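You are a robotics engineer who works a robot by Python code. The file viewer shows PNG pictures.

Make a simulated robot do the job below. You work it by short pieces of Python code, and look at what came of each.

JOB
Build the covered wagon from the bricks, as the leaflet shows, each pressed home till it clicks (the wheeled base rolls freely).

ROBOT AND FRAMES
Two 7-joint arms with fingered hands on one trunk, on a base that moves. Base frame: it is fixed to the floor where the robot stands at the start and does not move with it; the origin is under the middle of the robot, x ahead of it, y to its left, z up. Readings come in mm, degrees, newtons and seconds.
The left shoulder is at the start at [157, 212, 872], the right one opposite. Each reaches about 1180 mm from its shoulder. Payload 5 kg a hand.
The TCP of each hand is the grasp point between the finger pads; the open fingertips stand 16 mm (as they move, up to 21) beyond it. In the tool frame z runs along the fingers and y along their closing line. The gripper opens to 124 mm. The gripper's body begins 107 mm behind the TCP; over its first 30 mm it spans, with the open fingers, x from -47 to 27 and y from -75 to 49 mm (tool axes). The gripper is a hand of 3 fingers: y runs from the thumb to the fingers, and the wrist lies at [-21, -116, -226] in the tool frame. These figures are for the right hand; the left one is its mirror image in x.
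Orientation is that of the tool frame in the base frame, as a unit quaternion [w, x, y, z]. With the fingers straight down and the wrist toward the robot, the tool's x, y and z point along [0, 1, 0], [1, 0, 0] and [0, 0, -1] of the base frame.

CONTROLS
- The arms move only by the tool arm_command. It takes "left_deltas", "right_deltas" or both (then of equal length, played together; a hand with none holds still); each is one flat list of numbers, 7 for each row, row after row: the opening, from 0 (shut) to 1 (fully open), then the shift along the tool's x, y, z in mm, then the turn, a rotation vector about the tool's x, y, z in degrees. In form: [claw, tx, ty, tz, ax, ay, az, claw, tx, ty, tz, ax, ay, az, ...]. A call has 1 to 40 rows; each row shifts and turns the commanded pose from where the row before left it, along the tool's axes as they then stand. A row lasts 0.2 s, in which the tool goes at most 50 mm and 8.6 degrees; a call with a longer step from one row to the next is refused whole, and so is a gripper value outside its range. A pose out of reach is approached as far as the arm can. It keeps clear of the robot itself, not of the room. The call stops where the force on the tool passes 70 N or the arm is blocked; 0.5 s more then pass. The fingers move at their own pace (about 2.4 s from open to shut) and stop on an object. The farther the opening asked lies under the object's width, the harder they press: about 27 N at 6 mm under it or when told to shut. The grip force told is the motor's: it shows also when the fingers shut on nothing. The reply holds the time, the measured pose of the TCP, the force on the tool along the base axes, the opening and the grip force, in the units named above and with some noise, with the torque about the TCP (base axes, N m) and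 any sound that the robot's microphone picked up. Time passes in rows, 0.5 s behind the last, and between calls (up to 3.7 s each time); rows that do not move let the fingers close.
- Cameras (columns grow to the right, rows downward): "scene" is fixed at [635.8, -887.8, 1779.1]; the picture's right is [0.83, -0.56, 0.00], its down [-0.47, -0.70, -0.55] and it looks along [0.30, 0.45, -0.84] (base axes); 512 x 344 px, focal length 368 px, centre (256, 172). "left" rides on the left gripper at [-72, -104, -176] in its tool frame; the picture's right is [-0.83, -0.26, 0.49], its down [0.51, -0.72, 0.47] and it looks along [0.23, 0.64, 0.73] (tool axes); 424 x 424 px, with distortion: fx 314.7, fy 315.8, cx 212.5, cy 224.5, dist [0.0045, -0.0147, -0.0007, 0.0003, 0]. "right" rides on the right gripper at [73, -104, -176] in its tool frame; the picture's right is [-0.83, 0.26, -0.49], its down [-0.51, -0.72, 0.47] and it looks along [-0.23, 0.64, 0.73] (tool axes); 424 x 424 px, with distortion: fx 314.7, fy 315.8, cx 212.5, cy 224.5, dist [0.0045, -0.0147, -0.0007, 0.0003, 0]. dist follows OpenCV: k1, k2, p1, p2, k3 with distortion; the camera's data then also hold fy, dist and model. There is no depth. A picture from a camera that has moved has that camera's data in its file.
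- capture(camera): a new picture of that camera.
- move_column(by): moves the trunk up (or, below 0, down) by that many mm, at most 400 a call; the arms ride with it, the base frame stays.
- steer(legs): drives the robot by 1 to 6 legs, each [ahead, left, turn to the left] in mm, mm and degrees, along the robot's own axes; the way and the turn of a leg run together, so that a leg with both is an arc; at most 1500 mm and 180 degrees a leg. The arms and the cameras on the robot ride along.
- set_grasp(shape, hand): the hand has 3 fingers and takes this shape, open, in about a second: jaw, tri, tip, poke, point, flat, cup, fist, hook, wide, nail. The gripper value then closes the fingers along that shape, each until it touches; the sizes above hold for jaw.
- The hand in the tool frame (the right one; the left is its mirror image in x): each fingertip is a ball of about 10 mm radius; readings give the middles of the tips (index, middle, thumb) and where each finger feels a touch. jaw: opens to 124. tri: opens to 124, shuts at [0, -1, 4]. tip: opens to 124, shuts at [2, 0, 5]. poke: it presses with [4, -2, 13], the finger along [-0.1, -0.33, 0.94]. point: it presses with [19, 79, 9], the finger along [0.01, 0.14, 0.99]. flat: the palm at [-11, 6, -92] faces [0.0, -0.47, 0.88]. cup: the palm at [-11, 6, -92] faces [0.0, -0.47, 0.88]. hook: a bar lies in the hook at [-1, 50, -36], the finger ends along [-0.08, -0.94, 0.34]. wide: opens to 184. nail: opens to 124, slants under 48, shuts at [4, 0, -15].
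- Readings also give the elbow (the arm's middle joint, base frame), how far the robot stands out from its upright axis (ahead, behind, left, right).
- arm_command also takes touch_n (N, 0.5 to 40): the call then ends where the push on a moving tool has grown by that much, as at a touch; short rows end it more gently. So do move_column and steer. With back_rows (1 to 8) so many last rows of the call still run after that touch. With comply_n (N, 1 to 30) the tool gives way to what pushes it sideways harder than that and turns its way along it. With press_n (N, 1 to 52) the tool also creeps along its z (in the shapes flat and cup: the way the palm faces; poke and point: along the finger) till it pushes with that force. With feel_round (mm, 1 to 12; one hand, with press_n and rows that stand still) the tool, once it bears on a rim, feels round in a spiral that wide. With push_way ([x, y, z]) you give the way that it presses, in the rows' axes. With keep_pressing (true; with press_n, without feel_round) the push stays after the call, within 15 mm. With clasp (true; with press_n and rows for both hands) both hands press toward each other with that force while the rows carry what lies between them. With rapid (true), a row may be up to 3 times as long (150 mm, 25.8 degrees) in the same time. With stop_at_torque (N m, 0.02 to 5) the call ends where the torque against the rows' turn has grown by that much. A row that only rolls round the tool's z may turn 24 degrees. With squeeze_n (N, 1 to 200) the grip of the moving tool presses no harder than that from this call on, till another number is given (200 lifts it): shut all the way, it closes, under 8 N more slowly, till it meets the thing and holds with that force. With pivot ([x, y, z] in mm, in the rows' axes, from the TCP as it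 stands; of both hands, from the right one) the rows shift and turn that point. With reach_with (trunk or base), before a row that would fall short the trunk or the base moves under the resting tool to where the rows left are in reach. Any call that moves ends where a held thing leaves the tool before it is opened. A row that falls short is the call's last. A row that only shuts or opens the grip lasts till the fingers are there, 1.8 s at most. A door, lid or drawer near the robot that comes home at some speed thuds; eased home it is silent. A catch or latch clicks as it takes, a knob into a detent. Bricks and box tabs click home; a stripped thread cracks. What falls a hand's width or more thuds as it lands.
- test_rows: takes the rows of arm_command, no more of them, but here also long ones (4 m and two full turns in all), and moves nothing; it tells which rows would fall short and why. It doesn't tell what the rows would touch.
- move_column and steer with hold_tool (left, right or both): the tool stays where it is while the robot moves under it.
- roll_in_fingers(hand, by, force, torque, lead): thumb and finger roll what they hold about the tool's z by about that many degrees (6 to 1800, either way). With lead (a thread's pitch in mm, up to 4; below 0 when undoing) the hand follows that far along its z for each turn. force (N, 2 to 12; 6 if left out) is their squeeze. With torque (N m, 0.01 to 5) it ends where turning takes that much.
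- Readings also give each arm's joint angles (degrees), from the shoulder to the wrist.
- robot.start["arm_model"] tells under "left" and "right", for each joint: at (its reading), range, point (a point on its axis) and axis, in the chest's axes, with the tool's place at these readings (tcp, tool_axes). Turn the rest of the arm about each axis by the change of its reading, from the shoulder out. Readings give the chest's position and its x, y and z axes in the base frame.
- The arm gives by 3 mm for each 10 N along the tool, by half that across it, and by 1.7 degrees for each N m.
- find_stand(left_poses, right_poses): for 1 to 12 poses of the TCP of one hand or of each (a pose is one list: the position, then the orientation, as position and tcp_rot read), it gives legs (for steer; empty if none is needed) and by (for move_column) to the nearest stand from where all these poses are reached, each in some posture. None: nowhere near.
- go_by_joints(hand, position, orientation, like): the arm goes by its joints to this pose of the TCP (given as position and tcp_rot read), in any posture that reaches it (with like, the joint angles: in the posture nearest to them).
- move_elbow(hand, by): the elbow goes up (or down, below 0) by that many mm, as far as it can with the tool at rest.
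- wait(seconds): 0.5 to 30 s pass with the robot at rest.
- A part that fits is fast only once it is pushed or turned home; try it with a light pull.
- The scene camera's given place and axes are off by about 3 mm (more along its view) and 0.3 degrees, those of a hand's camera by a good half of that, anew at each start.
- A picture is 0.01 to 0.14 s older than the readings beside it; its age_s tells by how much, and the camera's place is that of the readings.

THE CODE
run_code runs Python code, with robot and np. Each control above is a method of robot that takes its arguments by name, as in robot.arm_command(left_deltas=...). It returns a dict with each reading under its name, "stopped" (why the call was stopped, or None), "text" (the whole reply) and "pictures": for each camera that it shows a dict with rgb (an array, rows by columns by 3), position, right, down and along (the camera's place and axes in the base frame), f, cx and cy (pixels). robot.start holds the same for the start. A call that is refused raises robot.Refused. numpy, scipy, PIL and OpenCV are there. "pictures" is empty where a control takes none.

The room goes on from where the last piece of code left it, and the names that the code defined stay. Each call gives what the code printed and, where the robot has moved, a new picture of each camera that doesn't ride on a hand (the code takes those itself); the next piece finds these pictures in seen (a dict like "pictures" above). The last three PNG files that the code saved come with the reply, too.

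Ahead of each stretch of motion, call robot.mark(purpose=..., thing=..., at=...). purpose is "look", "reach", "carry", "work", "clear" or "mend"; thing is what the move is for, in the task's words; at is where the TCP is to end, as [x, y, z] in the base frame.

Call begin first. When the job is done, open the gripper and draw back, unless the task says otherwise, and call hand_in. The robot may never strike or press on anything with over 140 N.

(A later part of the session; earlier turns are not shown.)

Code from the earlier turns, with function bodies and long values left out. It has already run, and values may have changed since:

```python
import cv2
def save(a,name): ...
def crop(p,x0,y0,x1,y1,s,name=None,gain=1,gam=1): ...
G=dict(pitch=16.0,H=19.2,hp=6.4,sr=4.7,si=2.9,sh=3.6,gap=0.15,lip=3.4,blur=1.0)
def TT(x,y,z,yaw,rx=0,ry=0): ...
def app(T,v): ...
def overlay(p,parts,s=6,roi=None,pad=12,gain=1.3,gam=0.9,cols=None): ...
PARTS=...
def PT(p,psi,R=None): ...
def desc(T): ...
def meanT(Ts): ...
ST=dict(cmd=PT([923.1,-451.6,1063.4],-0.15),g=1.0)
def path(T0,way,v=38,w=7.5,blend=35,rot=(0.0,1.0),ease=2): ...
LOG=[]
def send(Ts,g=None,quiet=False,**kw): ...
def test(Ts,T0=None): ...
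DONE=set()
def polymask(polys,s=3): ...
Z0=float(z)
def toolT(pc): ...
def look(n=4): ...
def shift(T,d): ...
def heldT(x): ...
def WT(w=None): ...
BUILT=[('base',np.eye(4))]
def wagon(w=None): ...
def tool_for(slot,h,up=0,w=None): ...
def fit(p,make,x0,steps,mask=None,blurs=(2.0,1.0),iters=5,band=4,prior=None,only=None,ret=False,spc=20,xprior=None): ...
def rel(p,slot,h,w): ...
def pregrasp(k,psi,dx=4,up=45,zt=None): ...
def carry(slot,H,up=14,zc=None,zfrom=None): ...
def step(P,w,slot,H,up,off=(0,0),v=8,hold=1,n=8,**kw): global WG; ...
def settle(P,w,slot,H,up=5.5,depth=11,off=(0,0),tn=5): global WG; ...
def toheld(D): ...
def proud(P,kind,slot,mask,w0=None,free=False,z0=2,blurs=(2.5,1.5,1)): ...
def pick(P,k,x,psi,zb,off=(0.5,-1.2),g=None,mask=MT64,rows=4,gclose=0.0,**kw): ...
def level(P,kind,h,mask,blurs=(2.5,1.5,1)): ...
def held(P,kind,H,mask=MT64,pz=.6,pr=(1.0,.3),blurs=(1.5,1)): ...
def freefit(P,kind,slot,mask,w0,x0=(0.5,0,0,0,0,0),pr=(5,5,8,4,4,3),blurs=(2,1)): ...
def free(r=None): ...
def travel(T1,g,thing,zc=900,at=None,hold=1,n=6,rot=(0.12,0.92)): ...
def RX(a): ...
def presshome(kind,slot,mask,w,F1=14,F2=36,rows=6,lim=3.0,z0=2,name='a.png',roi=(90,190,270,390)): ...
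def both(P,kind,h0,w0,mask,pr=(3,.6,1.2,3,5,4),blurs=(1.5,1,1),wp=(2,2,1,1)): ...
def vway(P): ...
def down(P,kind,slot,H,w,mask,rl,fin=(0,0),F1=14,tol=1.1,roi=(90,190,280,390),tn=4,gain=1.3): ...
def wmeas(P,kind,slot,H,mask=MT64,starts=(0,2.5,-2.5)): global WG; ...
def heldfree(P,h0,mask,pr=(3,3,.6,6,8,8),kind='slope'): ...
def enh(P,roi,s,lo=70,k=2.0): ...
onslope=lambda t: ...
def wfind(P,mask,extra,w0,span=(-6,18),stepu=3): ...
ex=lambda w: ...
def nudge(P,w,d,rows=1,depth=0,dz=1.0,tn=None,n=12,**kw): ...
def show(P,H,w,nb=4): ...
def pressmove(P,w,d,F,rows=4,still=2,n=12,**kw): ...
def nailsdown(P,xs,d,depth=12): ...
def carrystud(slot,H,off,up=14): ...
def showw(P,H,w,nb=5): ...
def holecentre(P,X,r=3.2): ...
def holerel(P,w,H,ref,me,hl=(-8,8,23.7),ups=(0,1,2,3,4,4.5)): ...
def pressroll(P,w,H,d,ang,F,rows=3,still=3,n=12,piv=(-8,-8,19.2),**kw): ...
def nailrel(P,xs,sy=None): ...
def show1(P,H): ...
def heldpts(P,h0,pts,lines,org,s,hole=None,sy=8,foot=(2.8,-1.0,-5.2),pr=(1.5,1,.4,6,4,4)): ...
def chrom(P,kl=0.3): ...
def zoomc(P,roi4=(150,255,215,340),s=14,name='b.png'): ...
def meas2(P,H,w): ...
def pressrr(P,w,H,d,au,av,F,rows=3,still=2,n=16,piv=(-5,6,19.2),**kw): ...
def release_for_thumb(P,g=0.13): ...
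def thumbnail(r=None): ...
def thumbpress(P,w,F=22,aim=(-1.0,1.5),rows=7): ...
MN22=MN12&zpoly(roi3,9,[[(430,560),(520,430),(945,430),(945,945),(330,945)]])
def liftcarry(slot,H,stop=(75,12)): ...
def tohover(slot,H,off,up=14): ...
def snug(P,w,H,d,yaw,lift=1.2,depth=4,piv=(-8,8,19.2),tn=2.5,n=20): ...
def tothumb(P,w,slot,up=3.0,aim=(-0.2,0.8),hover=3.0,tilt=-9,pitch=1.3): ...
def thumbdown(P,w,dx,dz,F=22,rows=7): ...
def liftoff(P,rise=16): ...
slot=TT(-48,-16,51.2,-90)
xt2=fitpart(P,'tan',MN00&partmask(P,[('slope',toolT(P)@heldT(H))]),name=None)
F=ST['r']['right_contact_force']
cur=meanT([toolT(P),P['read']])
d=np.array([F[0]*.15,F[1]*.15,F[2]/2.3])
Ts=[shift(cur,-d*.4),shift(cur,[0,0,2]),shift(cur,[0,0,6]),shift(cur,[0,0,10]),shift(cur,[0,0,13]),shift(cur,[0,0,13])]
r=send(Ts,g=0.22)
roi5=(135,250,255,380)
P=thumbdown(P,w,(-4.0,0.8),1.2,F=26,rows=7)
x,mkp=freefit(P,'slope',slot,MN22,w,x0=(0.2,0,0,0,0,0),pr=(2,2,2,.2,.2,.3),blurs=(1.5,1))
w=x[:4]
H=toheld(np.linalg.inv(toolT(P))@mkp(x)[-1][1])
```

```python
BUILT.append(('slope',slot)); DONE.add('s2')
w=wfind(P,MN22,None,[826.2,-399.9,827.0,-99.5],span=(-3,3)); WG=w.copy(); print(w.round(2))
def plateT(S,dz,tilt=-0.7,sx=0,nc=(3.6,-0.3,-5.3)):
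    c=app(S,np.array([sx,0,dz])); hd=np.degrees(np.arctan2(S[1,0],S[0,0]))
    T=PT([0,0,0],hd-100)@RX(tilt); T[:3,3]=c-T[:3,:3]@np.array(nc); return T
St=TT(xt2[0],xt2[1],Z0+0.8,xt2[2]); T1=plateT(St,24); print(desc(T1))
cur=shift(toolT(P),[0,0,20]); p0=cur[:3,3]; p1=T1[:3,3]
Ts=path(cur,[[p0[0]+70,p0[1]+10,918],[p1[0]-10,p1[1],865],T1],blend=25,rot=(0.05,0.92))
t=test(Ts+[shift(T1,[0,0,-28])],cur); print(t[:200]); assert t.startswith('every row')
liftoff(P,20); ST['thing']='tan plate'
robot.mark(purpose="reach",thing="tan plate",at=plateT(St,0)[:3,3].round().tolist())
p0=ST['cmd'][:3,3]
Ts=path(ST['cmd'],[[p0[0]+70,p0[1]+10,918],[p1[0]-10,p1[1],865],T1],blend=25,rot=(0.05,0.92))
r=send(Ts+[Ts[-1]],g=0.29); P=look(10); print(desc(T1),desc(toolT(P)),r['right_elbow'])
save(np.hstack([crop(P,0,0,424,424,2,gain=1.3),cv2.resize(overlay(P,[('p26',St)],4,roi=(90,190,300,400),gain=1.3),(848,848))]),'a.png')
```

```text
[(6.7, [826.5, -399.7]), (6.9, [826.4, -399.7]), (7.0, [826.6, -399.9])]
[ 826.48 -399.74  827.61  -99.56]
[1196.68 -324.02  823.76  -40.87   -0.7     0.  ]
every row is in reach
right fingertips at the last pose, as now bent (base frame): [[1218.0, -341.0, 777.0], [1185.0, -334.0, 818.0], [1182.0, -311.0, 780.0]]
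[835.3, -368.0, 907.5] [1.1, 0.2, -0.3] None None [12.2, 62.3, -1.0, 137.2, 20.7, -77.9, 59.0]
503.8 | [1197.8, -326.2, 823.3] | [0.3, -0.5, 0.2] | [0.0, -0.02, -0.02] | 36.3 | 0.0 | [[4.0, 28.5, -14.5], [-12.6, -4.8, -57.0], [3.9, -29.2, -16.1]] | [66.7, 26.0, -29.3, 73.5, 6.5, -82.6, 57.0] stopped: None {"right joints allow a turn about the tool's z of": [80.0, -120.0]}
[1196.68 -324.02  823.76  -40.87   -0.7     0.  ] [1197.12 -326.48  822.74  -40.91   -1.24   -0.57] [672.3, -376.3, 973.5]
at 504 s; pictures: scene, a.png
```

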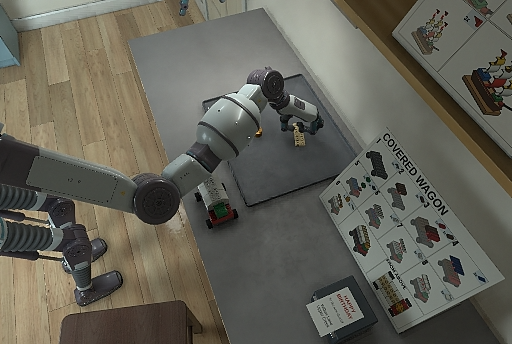

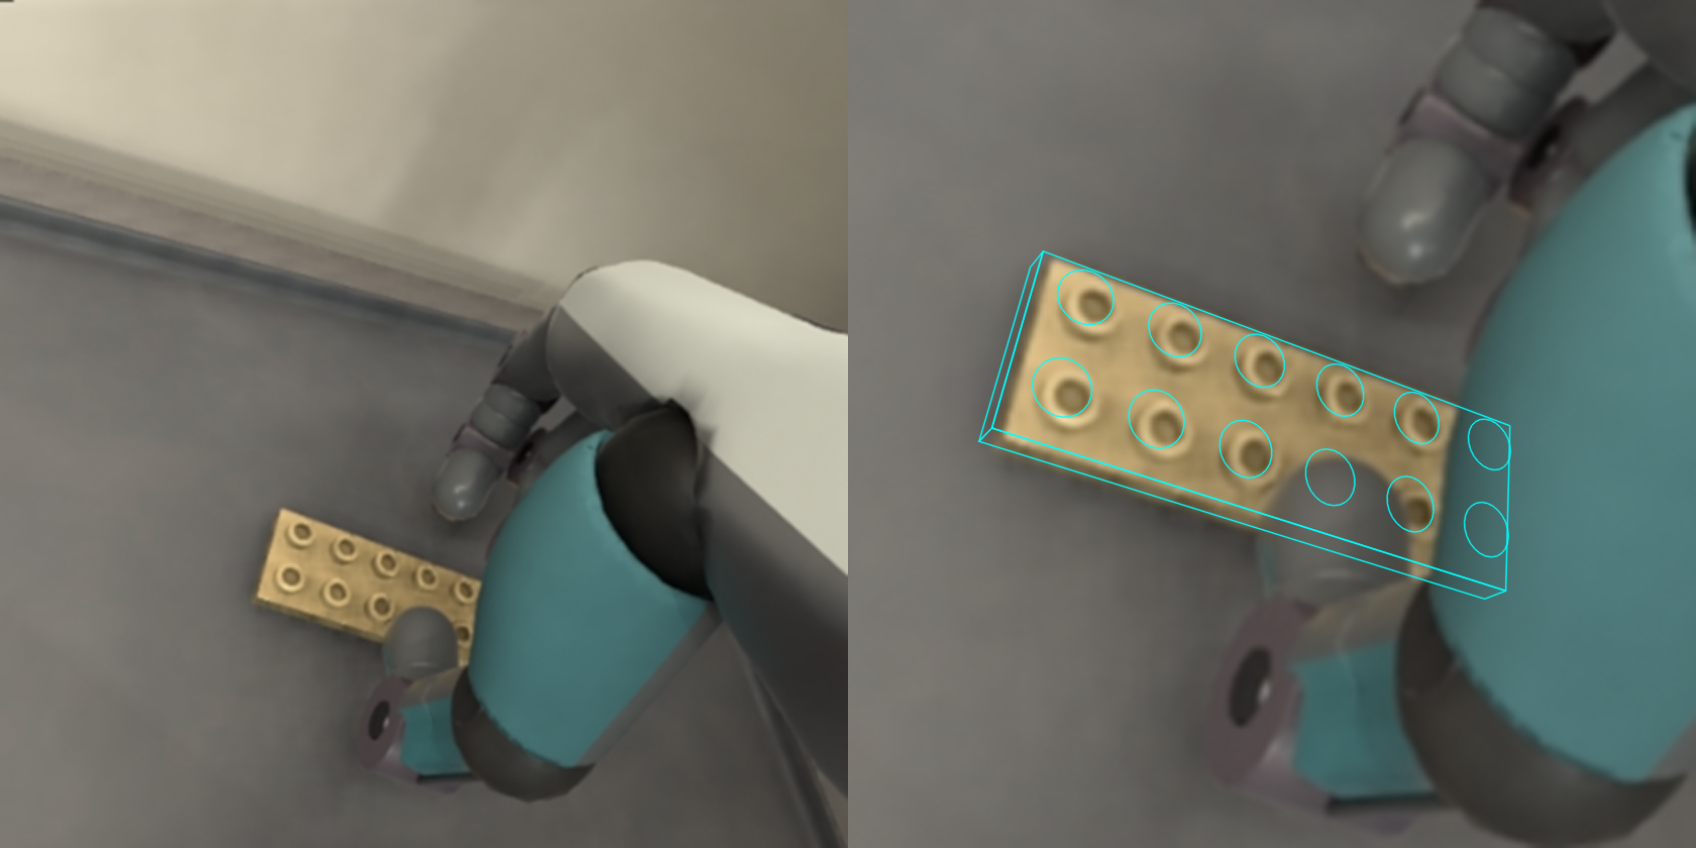

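```python
import inspect
P=look(6)
print(desc(toolT(P)),desc(P['read']),desc(ST['cmd']))
print(np.round(St,2), PARTS)
save(crop(P,0,0,424,424,3,gain=1.3),'a.png')
save(overlay(P,[('p26',St)],5,pad=35,gain=1.4),'b.png')
save(np.where(cv2.resize(MN22.astype(np.uint8),None,fx=3,fy=3,interpolation=cv2.INTER_NEAREST)[...,None]>0,crop(P,0,0,424,424,3,gain=1.3),crop(P,0,0,424,424,3,gain=1.3)*0.5+[100,0,0]),'c.png')
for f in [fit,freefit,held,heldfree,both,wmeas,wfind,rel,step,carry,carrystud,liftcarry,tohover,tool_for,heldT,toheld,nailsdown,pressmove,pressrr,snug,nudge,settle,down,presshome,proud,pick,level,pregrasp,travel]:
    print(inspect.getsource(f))
```

```text
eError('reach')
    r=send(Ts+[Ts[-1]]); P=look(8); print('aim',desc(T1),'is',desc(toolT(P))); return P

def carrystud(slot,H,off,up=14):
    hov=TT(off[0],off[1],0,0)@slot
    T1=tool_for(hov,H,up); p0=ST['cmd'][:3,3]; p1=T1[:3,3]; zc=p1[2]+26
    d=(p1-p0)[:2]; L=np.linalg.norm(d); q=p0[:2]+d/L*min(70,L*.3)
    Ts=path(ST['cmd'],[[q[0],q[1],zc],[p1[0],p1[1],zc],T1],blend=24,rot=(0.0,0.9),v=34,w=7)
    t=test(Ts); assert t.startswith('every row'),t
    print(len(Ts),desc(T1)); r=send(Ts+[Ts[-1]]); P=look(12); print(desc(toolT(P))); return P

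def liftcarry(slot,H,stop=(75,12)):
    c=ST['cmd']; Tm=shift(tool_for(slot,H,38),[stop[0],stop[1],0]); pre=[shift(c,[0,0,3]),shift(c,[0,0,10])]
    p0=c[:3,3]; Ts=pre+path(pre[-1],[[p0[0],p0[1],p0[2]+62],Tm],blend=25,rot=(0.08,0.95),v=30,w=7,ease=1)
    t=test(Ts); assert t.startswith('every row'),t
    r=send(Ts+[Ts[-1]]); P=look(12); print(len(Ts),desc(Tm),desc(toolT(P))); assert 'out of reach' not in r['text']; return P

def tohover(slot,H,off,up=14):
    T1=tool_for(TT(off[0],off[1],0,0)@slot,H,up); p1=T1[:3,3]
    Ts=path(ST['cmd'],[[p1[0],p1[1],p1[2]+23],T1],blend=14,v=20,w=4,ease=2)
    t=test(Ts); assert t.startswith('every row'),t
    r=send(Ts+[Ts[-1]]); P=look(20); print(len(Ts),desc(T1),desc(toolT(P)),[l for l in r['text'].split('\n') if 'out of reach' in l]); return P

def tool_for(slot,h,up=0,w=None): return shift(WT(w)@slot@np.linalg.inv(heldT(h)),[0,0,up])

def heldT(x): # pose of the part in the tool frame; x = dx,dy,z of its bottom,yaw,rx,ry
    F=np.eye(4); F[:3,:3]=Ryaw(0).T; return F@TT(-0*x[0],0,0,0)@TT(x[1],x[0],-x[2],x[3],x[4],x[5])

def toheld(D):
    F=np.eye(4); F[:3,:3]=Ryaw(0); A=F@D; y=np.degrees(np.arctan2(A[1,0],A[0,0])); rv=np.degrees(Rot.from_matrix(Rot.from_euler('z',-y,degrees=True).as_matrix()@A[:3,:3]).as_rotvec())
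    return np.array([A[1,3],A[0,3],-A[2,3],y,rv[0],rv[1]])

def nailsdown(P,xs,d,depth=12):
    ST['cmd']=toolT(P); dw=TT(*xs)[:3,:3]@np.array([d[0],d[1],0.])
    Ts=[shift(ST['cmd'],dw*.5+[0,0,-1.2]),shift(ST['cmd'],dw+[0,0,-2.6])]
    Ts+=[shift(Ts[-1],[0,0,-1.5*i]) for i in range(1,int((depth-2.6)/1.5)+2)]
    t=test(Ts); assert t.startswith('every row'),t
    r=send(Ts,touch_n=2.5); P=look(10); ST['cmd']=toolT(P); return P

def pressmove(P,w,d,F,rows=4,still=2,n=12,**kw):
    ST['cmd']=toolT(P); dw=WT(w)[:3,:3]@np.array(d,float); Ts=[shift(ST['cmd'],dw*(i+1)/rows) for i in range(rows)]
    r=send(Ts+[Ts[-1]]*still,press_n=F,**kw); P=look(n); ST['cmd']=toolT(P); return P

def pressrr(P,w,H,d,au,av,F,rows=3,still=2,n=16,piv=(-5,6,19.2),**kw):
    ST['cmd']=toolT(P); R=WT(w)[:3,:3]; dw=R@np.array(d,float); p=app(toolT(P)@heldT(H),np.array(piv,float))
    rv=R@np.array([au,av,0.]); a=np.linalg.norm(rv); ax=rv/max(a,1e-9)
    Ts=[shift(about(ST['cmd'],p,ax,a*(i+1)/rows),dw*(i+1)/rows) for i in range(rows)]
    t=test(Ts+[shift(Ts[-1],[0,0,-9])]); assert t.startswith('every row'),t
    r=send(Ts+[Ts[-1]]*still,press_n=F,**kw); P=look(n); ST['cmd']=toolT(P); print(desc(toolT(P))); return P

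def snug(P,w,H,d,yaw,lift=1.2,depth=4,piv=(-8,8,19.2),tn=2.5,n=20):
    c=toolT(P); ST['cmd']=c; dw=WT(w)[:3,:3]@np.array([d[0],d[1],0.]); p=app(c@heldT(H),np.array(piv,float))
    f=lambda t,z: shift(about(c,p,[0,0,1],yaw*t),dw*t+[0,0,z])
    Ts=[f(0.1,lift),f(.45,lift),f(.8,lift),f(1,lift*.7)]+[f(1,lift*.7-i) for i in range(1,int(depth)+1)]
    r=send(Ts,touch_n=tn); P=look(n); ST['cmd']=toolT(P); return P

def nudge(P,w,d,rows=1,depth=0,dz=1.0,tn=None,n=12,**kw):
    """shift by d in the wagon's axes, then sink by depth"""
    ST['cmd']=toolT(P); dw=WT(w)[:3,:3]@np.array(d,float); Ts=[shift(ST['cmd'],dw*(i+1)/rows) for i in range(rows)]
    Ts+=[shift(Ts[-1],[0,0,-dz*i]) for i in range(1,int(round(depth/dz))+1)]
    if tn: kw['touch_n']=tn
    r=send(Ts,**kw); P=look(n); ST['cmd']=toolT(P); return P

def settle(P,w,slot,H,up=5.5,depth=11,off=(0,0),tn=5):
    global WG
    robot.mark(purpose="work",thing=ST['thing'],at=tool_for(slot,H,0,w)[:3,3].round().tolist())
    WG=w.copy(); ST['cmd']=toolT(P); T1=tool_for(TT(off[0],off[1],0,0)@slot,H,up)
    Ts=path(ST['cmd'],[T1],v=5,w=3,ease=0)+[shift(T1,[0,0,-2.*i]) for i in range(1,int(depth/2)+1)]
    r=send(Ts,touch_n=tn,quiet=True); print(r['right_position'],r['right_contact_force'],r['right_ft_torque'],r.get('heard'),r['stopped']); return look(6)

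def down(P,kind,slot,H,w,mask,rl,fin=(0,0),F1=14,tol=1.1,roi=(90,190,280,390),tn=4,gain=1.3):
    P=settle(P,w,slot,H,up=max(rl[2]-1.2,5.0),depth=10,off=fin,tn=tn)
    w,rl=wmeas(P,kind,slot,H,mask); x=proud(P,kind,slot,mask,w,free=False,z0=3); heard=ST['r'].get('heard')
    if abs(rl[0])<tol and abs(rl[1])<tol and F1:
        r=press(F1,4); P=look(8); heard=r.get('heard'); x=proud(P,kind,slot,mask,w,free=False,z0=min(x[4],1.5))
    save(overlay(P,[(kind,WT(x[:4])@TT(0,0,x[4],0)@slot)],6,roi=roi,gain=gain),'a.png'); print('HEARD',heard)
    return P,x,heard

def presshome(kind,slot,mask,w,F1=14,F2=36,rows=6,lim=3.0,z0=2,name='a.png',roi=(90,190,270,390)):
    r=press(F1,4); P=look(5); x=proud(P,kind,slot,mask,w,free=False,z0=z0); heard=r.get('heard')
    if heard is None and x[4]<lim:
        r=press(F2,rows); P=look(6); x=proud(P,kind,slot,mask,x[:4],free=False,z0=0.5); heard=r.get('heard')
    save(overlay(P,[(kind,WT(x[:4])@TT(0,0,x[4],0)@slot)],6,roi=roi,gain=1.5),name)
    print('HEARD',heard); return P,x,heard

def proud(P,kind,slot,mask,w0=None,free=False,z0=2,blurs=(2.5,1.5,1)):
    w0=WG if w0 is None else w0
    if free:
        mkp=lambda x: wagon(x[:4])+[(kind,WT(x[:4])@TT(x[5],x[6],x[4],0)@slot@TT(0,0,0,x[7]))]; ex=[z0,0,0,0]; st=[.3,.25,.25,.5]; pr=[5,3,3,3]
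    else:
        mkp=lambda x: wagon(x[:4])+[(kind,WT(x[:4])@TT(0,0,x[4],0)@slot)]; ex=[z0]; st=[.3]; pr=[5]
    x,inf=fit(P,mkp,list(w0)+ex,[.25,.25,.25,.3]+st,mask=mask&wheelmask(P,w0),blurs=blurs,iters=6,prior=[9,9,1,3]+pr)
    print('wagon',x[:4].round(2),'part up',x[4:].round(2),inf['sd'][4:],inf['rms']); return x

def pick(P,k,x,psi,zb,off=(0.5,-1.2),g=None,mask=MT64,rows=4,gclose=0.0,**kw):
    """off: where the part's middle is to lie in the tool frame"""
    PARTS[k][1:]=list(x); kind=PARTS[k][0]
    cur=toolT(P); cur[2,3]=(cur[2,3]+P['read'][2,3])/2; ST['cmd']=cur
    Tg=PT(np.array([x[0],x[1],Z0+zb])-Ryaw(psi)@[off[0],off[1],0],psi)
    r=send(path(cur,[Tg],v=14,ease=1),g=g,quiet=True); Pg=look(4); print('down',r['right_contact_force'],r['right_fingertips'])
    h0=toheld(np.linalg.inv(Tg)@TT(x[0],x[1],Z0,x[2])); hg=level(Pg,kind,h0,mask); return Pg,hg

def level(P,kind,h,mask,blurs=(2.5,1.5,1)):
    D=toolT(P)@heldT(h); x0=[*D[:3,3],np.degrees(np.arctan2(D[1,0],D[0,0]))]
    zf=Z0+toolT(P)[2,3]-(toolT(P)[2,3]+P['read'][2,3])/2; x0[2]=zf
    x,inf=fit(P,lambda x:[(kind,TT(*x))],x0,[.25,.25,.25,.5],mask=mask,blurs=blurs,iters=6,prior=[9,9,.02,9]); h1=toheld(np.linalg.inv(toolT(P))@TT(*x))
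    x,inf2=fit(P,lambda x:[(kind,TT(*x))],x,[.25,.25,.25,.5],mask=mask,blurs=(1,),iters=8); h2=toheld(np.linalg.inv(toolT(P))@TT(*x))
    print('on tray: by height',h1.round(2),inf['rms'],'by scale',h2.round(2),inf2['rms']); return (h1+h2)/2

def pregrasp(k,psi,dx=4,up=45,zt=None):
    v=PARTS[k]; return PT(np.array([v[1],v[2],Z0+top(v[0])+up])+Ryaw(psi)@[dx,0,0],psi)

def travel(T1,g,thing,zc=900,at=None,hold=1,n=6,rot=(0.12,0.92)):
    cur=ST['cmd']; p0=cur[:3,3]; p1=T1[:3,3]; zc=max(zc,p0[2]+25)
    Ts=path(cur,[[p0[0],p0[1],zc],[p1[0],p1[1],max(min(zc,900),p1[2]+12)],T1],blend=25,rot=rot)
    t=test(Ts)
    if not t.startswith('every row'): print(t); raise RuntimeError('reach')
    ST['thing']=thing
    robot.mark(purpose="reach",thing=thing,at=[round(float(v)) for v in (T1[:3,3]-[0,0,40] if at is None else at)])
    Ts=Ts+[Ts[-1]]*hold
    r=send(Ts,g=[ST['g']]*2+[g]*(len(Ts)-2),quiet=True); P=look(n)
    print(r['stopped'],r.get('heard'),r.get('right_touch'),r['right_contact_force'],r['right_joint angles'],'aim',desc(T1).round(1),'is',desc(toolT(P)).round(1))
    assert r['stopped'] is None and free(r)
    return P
at 504 s; pictures: a.png, b.png, c.png
```

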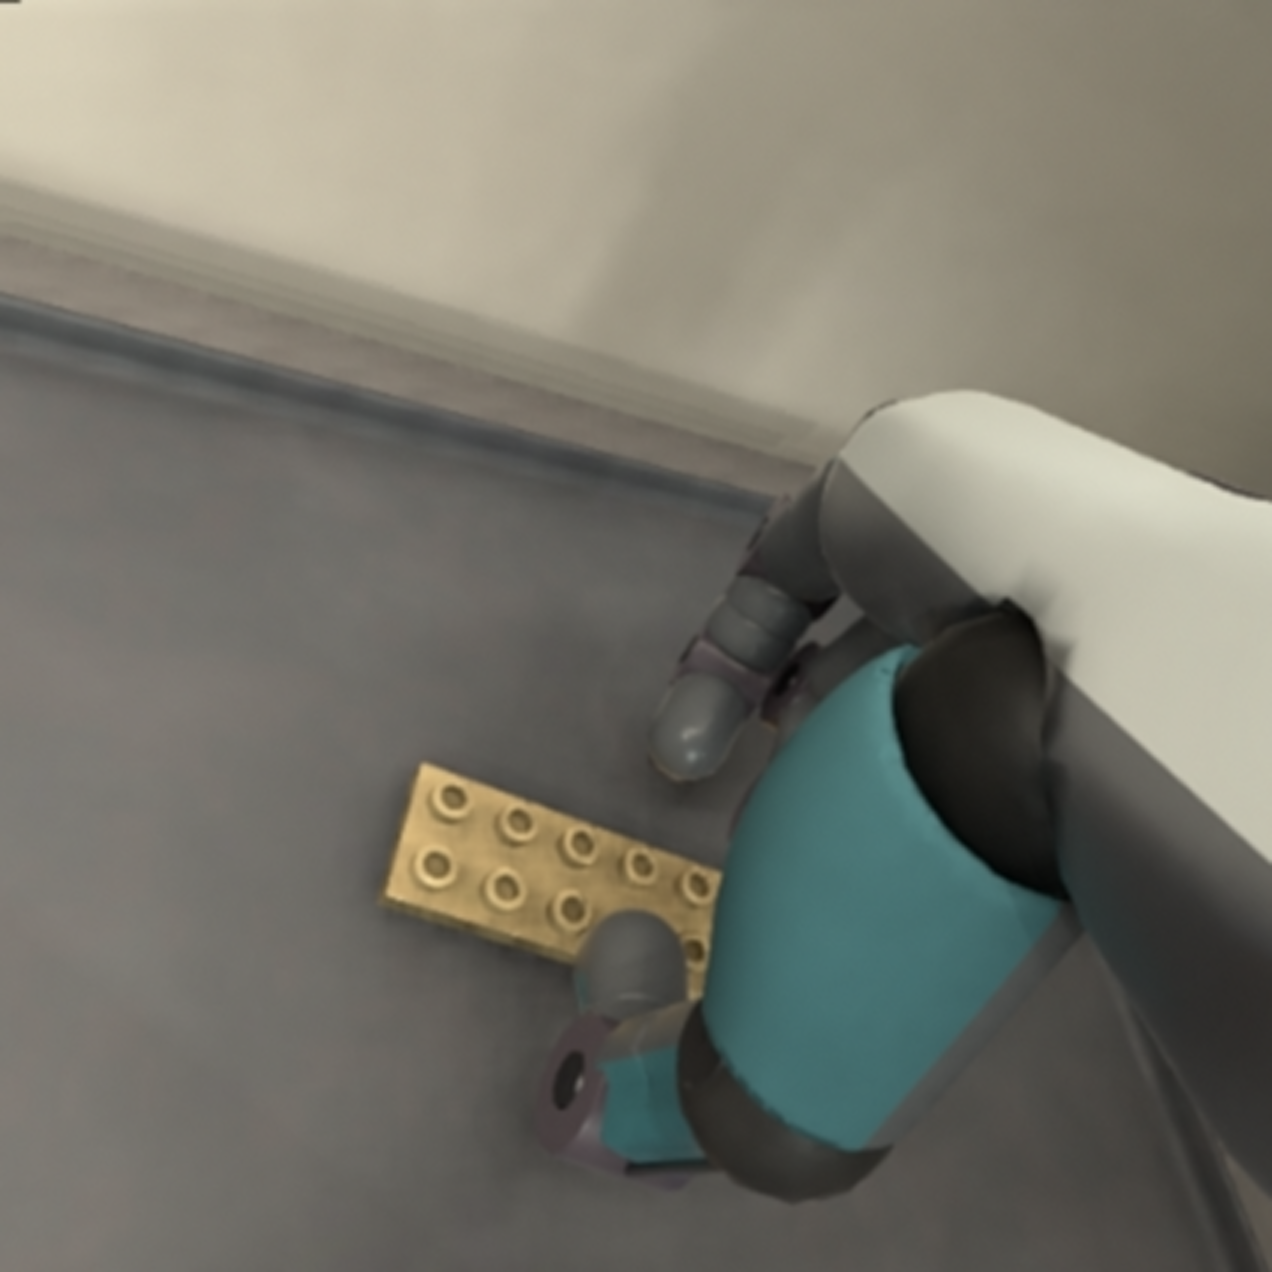

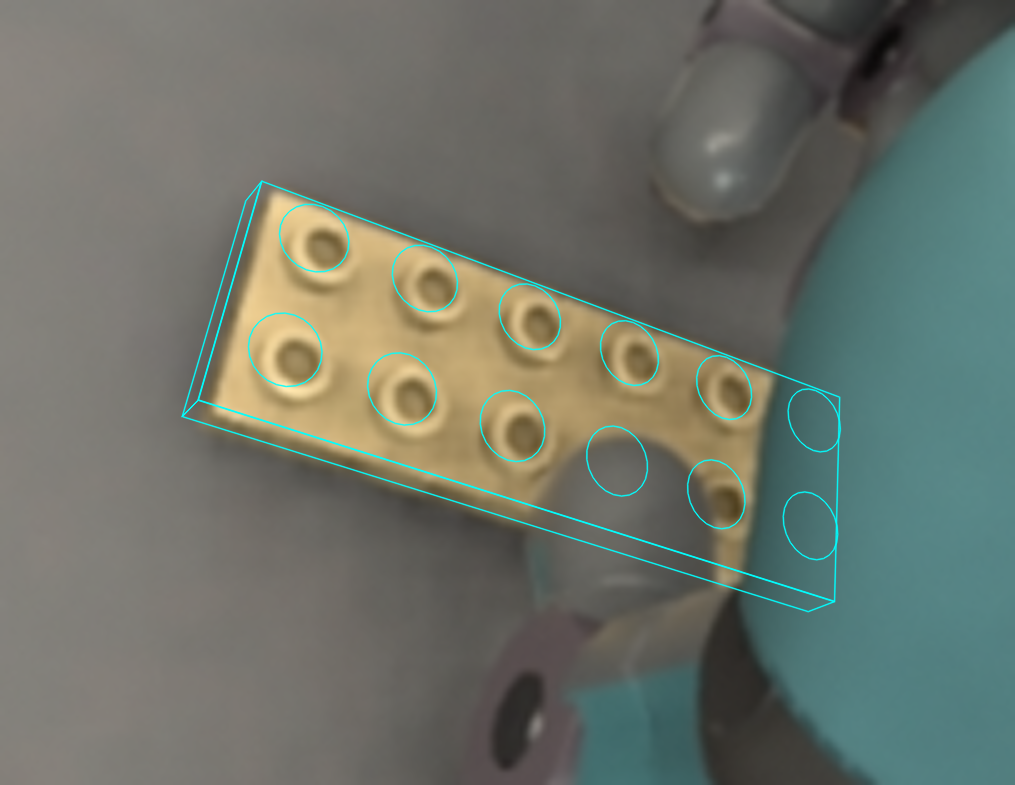

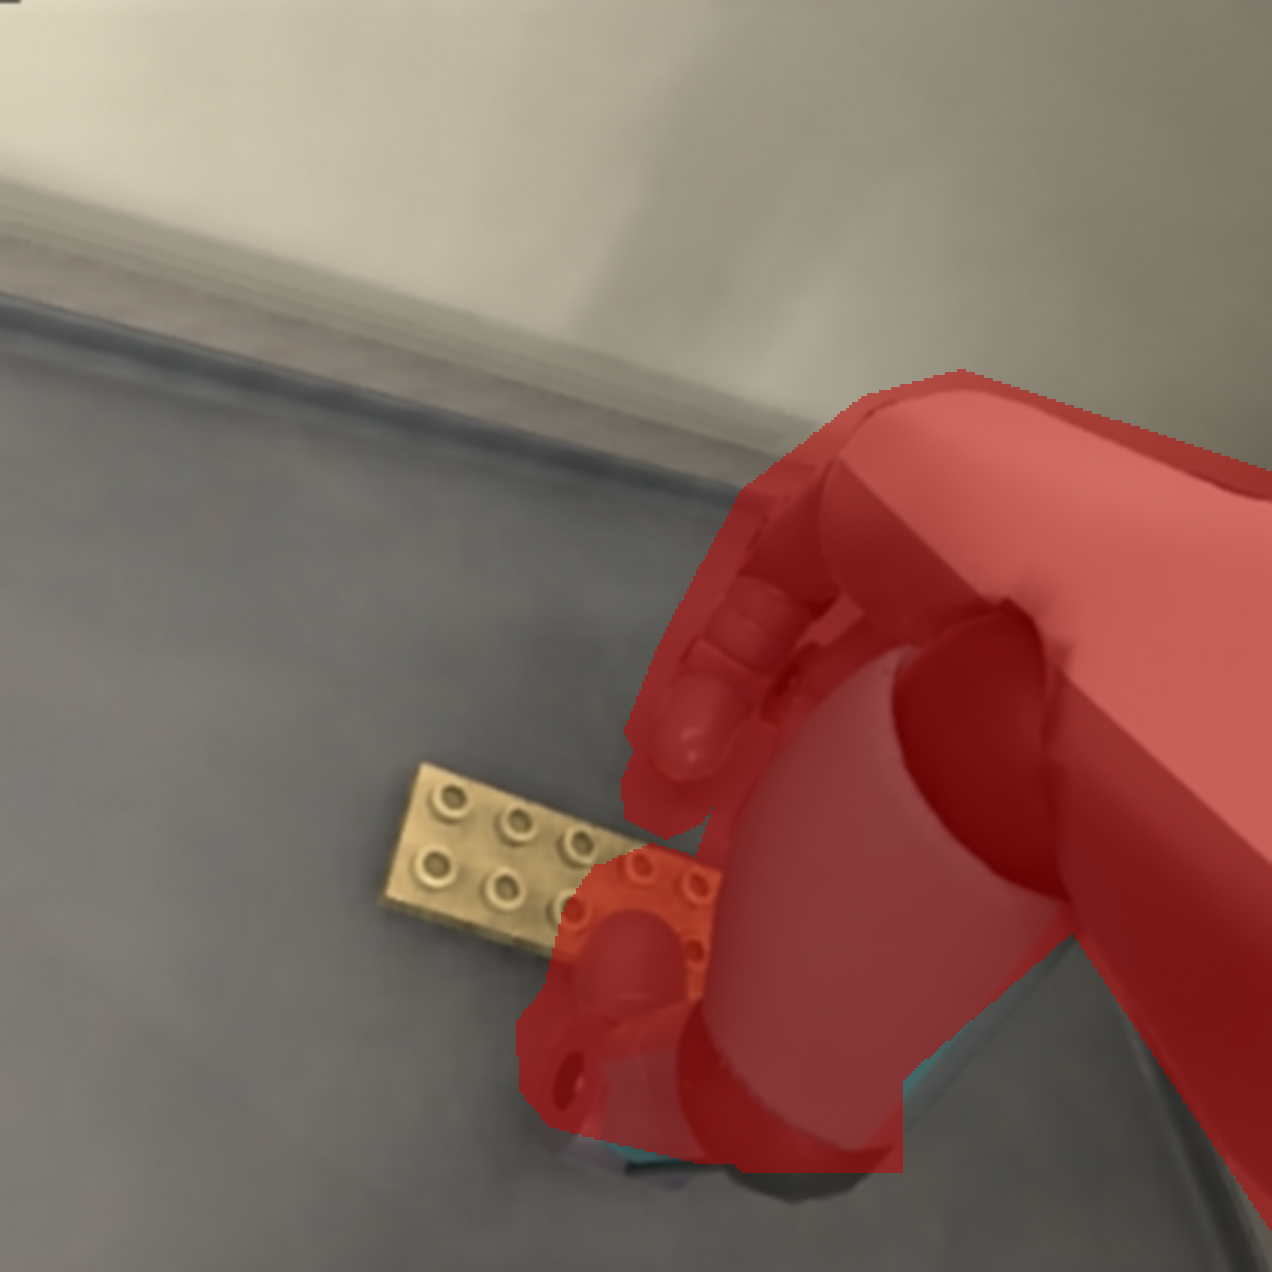

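```python
print(desc(toolT(P)),desc(P['read']),desc(ST['cmd']))
print(np.round(St,2), PARTS)
MN29=polymask([[(640,740),(690,640),(770,490),(870,385),(960,375),(1272,480),(1272,1272),(520,1272),(520,1090),(560,1000),(568,940),(595,903),(640,895),(680,915),(700,960),(712,860),(728,790),(690,800),(650,785)]])
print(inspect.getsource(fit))
hd=np.degrees(np.arctan2(St[1,0],St[0,0]))
x,inf=fit(P,lambda x:[('p26',TT(x[0],x[1],Z0,x[2]))],[St[0,3],St[1,3],hd],[.3,.3,.5],mask=MN29,blurs=(3,1.7,1)); print(x.round(2),inf['sd'],inf['rms'])
x2,inf=fit(P,lambda x:[('p26',TT(*x))],[x[0],x[1],Z0,x[2]],[.3,.3,.3,.5],mask=MN29,blurs=(1.7,1),iters=10); print(x2.round(2),inf['sd'],inf['rms'])
save(overlay(P,[('p26',TT(*x2))],6,pad=25,gain=1.4),'b.png')
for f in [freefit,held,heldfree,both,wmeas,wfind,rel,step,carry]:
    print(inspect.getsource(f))
print(G)
```

```text
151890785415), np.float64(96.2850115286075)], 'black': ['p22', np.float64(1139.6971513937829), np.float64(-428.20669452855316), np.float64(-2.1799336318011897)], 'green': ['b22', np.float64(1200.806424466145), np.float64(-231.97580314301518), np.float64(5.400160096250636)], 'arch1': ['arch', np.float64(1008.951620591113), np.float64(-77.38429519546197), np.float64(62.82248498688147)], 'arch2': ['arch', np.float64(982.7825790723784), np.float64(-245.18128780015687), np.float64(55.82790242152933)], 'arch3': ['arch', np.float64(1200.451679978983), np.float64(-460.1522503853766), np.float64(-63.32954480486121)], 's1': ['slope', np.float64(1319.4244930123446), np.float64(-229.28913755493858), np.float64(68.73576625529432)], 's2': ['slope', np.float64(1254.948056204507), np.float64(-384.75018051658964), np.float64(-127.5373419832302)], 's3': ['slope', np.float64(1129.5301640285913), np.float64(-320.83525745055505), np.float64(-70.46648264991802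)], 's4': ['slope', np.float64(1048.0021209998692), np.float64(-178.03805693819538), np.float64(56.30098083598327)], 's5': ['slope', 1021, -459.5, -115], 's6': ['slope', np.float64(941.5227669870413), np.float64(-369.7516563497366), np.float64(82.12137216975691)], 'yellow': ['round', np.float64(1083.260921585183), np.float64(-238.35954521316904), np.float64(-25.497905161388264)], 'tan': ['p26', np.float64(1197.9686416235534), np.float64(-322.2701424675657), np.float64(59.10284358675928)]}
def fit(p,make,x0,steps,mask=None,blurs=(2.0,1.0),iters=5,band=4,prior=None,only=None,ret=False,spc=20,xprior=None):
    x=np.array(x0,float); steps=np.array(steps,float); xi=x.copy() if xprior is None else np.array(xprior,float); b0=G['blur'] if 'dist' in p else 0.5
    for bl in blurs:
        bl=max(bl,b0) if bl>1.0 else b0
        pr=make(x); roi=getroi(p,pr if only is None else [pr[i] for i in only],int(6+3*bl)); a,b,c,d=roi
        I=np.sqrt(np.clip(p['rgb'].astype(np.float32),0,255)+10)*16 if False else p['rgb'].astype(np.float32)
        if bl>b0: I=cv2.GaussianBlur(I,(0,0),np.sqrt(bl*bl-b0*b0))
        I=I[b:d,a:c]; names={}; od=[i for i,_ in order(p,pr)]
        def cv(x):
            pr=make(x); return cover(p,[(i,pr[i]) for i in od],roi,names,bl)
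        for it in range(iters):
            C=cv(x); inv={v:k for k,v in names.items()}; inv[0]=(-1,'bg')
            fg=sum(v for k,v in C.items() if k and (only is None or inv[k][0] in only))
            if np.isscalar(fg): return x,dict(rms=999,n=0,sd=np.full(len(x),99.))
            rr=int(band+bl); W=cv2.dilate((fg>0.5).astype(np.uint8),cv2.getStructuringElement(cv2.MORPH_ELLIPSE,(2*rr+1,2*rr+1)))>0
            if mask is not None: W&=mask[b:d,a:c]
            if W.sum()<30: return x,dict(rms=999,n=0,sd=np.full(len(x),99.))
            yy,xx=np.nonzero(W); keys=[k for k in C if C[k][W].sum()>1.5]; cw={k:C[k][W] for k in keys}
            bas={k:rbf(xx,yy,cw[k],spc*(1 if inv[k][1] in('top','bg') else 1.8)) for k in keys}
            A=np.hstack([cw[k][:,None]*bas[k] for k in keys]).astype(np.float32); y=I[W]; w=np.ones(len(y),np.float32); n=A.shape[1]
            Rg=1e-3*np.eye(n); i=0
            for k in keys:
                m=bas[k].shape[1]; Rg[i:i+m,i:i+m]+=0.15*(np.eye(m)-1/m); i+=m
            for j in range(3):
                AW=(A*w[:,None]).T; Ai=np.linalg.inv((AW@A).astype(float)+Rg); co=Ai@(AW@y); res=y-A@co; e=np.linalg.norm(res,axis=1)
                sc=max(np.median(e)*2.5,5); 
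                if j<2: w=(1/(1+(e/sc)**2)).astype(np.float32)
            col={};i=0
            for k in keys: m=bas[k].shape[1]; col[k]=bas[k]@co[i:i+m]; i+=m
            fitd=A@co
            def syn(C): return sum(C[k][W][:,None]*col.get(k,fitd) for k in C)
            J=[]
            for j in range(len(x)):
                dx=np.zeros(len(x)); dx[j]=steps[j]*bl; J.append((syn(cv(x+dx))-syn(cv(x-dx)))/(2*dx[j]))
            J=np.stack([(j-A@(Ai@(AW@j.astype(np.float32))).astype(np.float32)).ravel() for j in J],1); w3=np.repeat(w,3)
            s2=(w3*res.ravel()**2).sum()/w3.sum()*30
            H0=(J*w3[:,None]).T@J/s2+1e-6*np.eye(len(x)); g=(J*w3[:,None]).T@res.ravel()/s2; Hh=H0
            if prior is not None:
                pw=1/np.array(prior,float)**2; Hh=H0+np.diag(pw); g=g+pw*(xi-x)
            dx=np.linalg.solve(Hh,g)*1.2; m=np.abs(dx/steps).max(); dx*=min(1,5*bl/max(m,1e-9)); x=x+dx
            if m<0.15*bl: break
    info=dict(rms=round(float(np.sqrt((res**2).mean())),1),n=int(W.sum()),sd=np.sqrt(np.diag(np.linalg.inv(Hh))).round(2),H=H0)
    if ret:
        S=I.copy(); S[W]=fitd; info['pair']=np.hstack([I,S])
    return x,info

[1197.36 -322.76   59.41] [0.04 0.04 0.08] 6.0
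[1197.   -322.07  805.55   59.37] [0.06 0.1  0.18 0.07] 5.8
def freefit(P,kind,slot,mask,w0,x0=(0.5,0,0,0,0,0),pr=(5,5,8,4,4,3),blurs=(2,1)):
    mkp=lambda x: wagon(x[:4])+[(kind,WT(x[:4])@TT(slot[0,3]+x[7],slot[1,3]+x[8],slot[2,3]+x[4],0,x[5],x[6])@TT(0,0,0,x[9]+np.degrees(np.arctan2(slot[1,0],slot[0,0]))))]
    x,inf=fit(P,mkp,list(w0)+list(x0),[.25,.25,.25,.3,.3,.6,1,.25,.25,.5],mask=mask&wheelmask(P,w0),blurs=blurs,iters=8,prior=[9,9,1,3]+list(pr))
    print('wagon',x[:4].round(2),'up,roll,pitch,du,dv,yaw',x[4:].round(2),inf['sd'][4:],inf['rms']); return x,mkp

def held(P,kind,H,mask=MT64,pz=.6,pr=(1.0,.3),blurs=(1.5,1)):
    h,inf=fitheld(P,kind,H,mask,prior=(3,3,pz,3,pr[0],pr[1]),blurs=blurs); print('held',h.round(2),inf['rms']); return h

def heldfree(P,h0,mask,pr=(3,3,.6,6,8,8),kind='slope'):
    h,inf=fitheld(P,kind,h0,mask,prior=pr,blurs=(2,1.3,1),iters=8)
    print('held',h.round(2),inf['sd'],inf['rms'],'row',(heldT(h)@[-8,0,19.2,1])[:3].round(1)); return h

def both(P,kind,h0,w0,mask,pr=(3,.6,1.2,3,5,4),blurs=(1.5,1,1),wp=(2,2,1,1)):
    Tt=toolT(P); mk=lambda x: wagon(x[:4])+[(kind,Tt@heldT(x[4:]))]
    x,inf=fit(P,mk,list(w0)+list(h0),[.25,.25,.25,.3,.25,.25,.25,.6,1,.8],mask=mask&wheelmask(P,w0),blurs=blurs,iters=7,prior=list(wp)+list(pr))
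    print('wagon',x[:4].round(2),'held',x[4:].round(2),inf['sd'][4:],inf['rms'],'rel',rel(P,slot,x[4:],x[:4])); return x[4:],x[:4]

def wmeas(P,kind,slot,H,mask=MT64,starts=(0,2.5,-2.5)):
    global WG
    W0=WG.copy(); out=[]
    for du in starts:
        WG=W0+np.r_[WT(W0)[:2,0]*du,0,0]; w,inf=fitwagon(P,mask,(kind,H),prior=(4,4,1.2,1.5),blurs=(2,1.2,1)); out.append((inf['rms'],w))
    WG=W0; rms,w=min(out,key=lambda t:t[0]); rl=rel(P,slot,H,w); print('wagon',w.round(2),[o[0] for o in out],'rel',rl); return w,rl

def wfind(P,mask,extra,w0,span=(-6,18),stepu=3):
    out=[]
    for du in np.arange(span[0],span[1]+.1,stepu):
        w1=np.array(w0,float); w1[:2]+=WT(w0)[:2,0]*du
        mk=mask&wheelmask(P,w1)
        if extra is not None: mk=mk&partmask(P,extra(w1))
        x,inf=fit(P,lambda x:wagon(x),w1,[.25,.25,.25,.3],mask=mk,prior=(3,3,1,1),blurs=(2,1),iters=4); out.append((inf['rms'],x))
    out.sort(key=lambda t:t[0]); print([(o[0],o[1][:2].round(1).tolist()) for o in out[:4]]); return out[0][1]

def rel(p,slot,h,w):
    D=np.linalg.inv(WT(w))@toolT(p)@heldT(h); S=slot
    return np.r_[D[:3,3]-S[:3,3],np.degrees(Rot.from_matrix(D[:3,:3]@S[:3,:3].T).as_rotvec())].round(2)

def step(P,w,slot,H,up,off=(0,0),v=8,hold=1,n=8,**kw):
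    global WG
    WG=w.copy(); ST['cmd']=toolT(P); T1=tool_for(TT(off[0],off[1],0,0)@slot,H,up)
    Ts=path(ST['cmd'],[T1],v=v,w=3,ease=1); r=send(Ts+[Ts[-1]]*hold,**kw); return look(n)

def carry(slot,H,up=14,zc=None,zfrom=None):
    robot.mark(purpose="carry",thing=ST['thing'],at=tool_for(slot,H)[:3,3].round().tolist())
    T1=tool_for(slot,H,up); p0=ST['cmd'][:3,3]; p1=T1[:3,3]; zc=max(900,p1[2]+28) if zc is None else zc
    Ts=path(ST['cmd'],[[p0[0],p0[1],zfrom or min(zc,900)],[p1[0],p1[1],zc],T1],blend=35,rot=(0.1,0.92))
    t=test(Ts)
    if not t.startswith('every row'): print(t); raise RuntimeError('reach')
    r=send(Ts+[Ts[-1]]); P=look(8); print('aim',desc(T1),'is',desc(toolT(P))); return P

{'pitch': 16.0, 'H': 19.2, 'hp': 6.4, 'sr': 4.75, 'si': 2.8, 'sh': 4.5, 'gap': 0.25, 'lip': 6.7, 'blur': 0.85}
at 504 s; pictures: b.png
```

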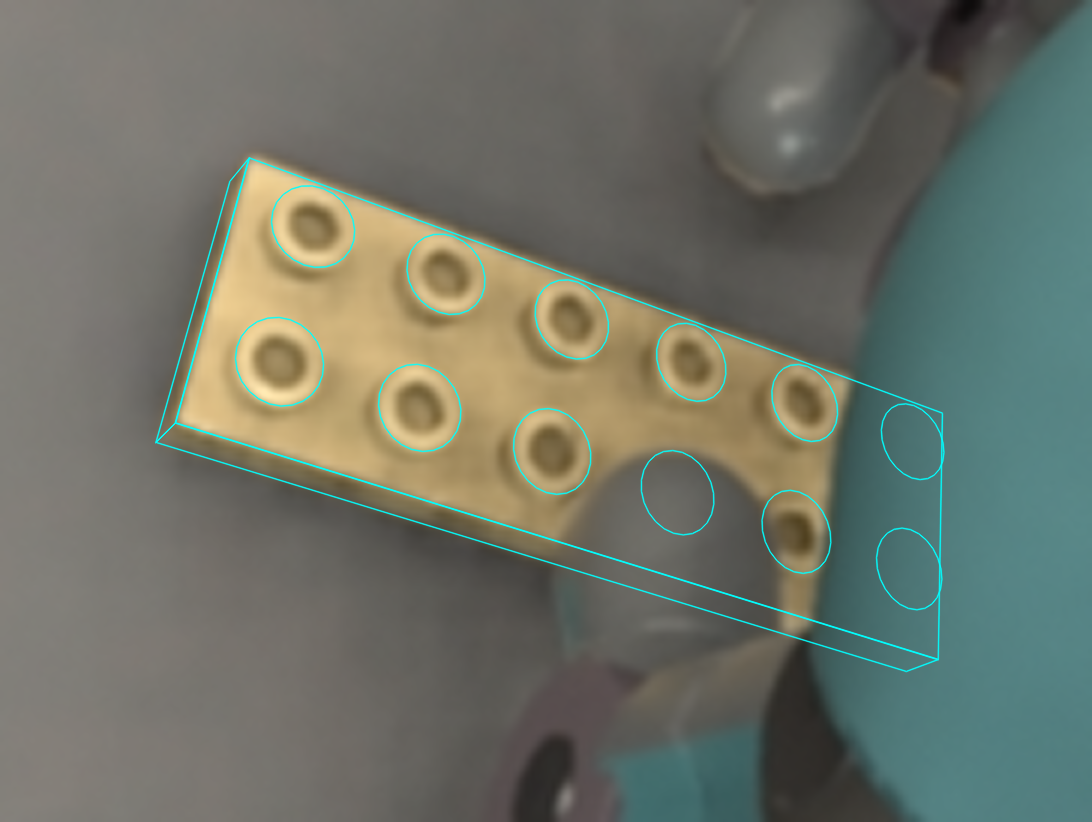

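```python
St=TT(*x2); xt=x2.copy()
cur=toolT(P); print('now',desc(cur),desc(P['read']),'cmd',desc(ST['cmd']))
print('plate in tool',toheld(np.linalg.inv(cur)@St).round(2), 'nails in plate', app(np.linalg.inv(St)@cur,np.array([3.6,-0.3,-5.3])).round(2))
T1=plateT(St,8); print(desc(T1))
# earlier nail picks of plates, for comparison
for i,r in enumerate(LOG):
    try:
        ft=r['right_fingertips']
        if ft[0][2]<-8 and 20<r['right_grip_width']<40 and r['right_position'][2]<815: print(i,r['clock'],r['right_position'],r['right_contact_force'],r['right_grip_width'],r['right_finger_force'],ft,r.get('right_touch'),r['stopped'])
    except Exception as e: pass
```

```text
now [1197.12 -326.48  822.74  -40.91   -1.24   -0.57] [1197.8  -326.2   823.3   -40.96   -1.2    -0.67] cmd [1196.68 -324.02  823.76  -40.87   -0.7     0.  ]
plate in tool [  3.42  -3.35  17.09 100.27   1.12  -0.79] nails in plate [-0.07 -2.6  22.45]
[1194.93 -325.04  808.25  -40.63   -0.7    -0.  ]
64 139.8 [1064.0, -448.3, 799.5] [-1.5, -0.3, 2.8] 22.2 4.9 [[5.0, 18.9, -15.1], [-12.9, -4.2, -68.3], [2.5, -23.0, -16.6]] [[-1.1, 14.1, -7.4], None, [3.7, -17.9, -11.1]] None
at 504 s; pictures: none, as the robot has not moved
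```

```python
cur=toolT(P); ST['cmd']=cur
T1=plateT(St,7)
robot.mark(purpose="reach",thing="tan plate",at=plateT(St,0)[:3,3].round().tolist())
Ts=path(cur,[T1],v=5,ease=0)
Ts+=[shift(T1,[0,0,-1.5*i]) for i in range(1,8)]
t=test(Ts); assert t.startswith('every row'),t
r=send(Ts,touch_n=2.5); P=look(8); ST['cmd']=toolT(P)
print(desc(toolT(P)),r.get('right_touch'))
x3,inf=fit(P,lambda x:[('p26',TT(*x))],xt,[.3,.3,.3,.5],mask=MN29,blurs=(1.7,1),iters=8); print(x3.round(2),inf['sd'],inf['rms'])
S3=TT(*x3); cur=toolT(P)
print('plate in tool',toheld(np.linalg.inv(cur)@S3).round(2), 'nails in plate', app(np.linalg.inv(S3)@cur,np.array([3.6,-0.3,-5.3])).round(2))
save(overlay(P,[('p26',S3)],6,pad=35,gain=1.4),'a.png')
```

```text
506.6 | [1195.9, -325.4, 801.6] | [0.9, 0.5, 2.3] | [-0.03, -0.07, -0.03] | 35.7 | 0.1 | [[4.0, 28.5, -14.5], [-12.6, -4.8, -57.0], [3.9, -29.2, -16.1]] | [65.5, 25.6, -28.9, 72.2, 6.5, -80.3, 57.2] stopped: stopped in row 11 (right hand): the force on the tool changed by as much as was asked; the commanded pose now lies on the row's line, as far along as the tool got {'right_touch': [[8.7, 22.6, -4.5], None, None], "right joints allow a turn about the tool's z of": [80.0, -120.0], 'stopped in row 11 (right hand)': "the force on the tool changed by as much as was asked; the commanded pose now lies on the row's line, as far along as the tool got"}
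[1196.05 -326.01  800.88  -40.76   -0.65    0.25] [[8.7, 22.6, -4.5], None, None]
[1197.11 -321.45  805.88   59.3 ] [0.05 0.06 0.11 0.07] 5.6
plate in tool [  4.17  -2.12  -5.01 100.05   0.68   0.14] nails in plate [-0.88 -1.69  0.31]
at 507 s; pictures: scene, a.png
```

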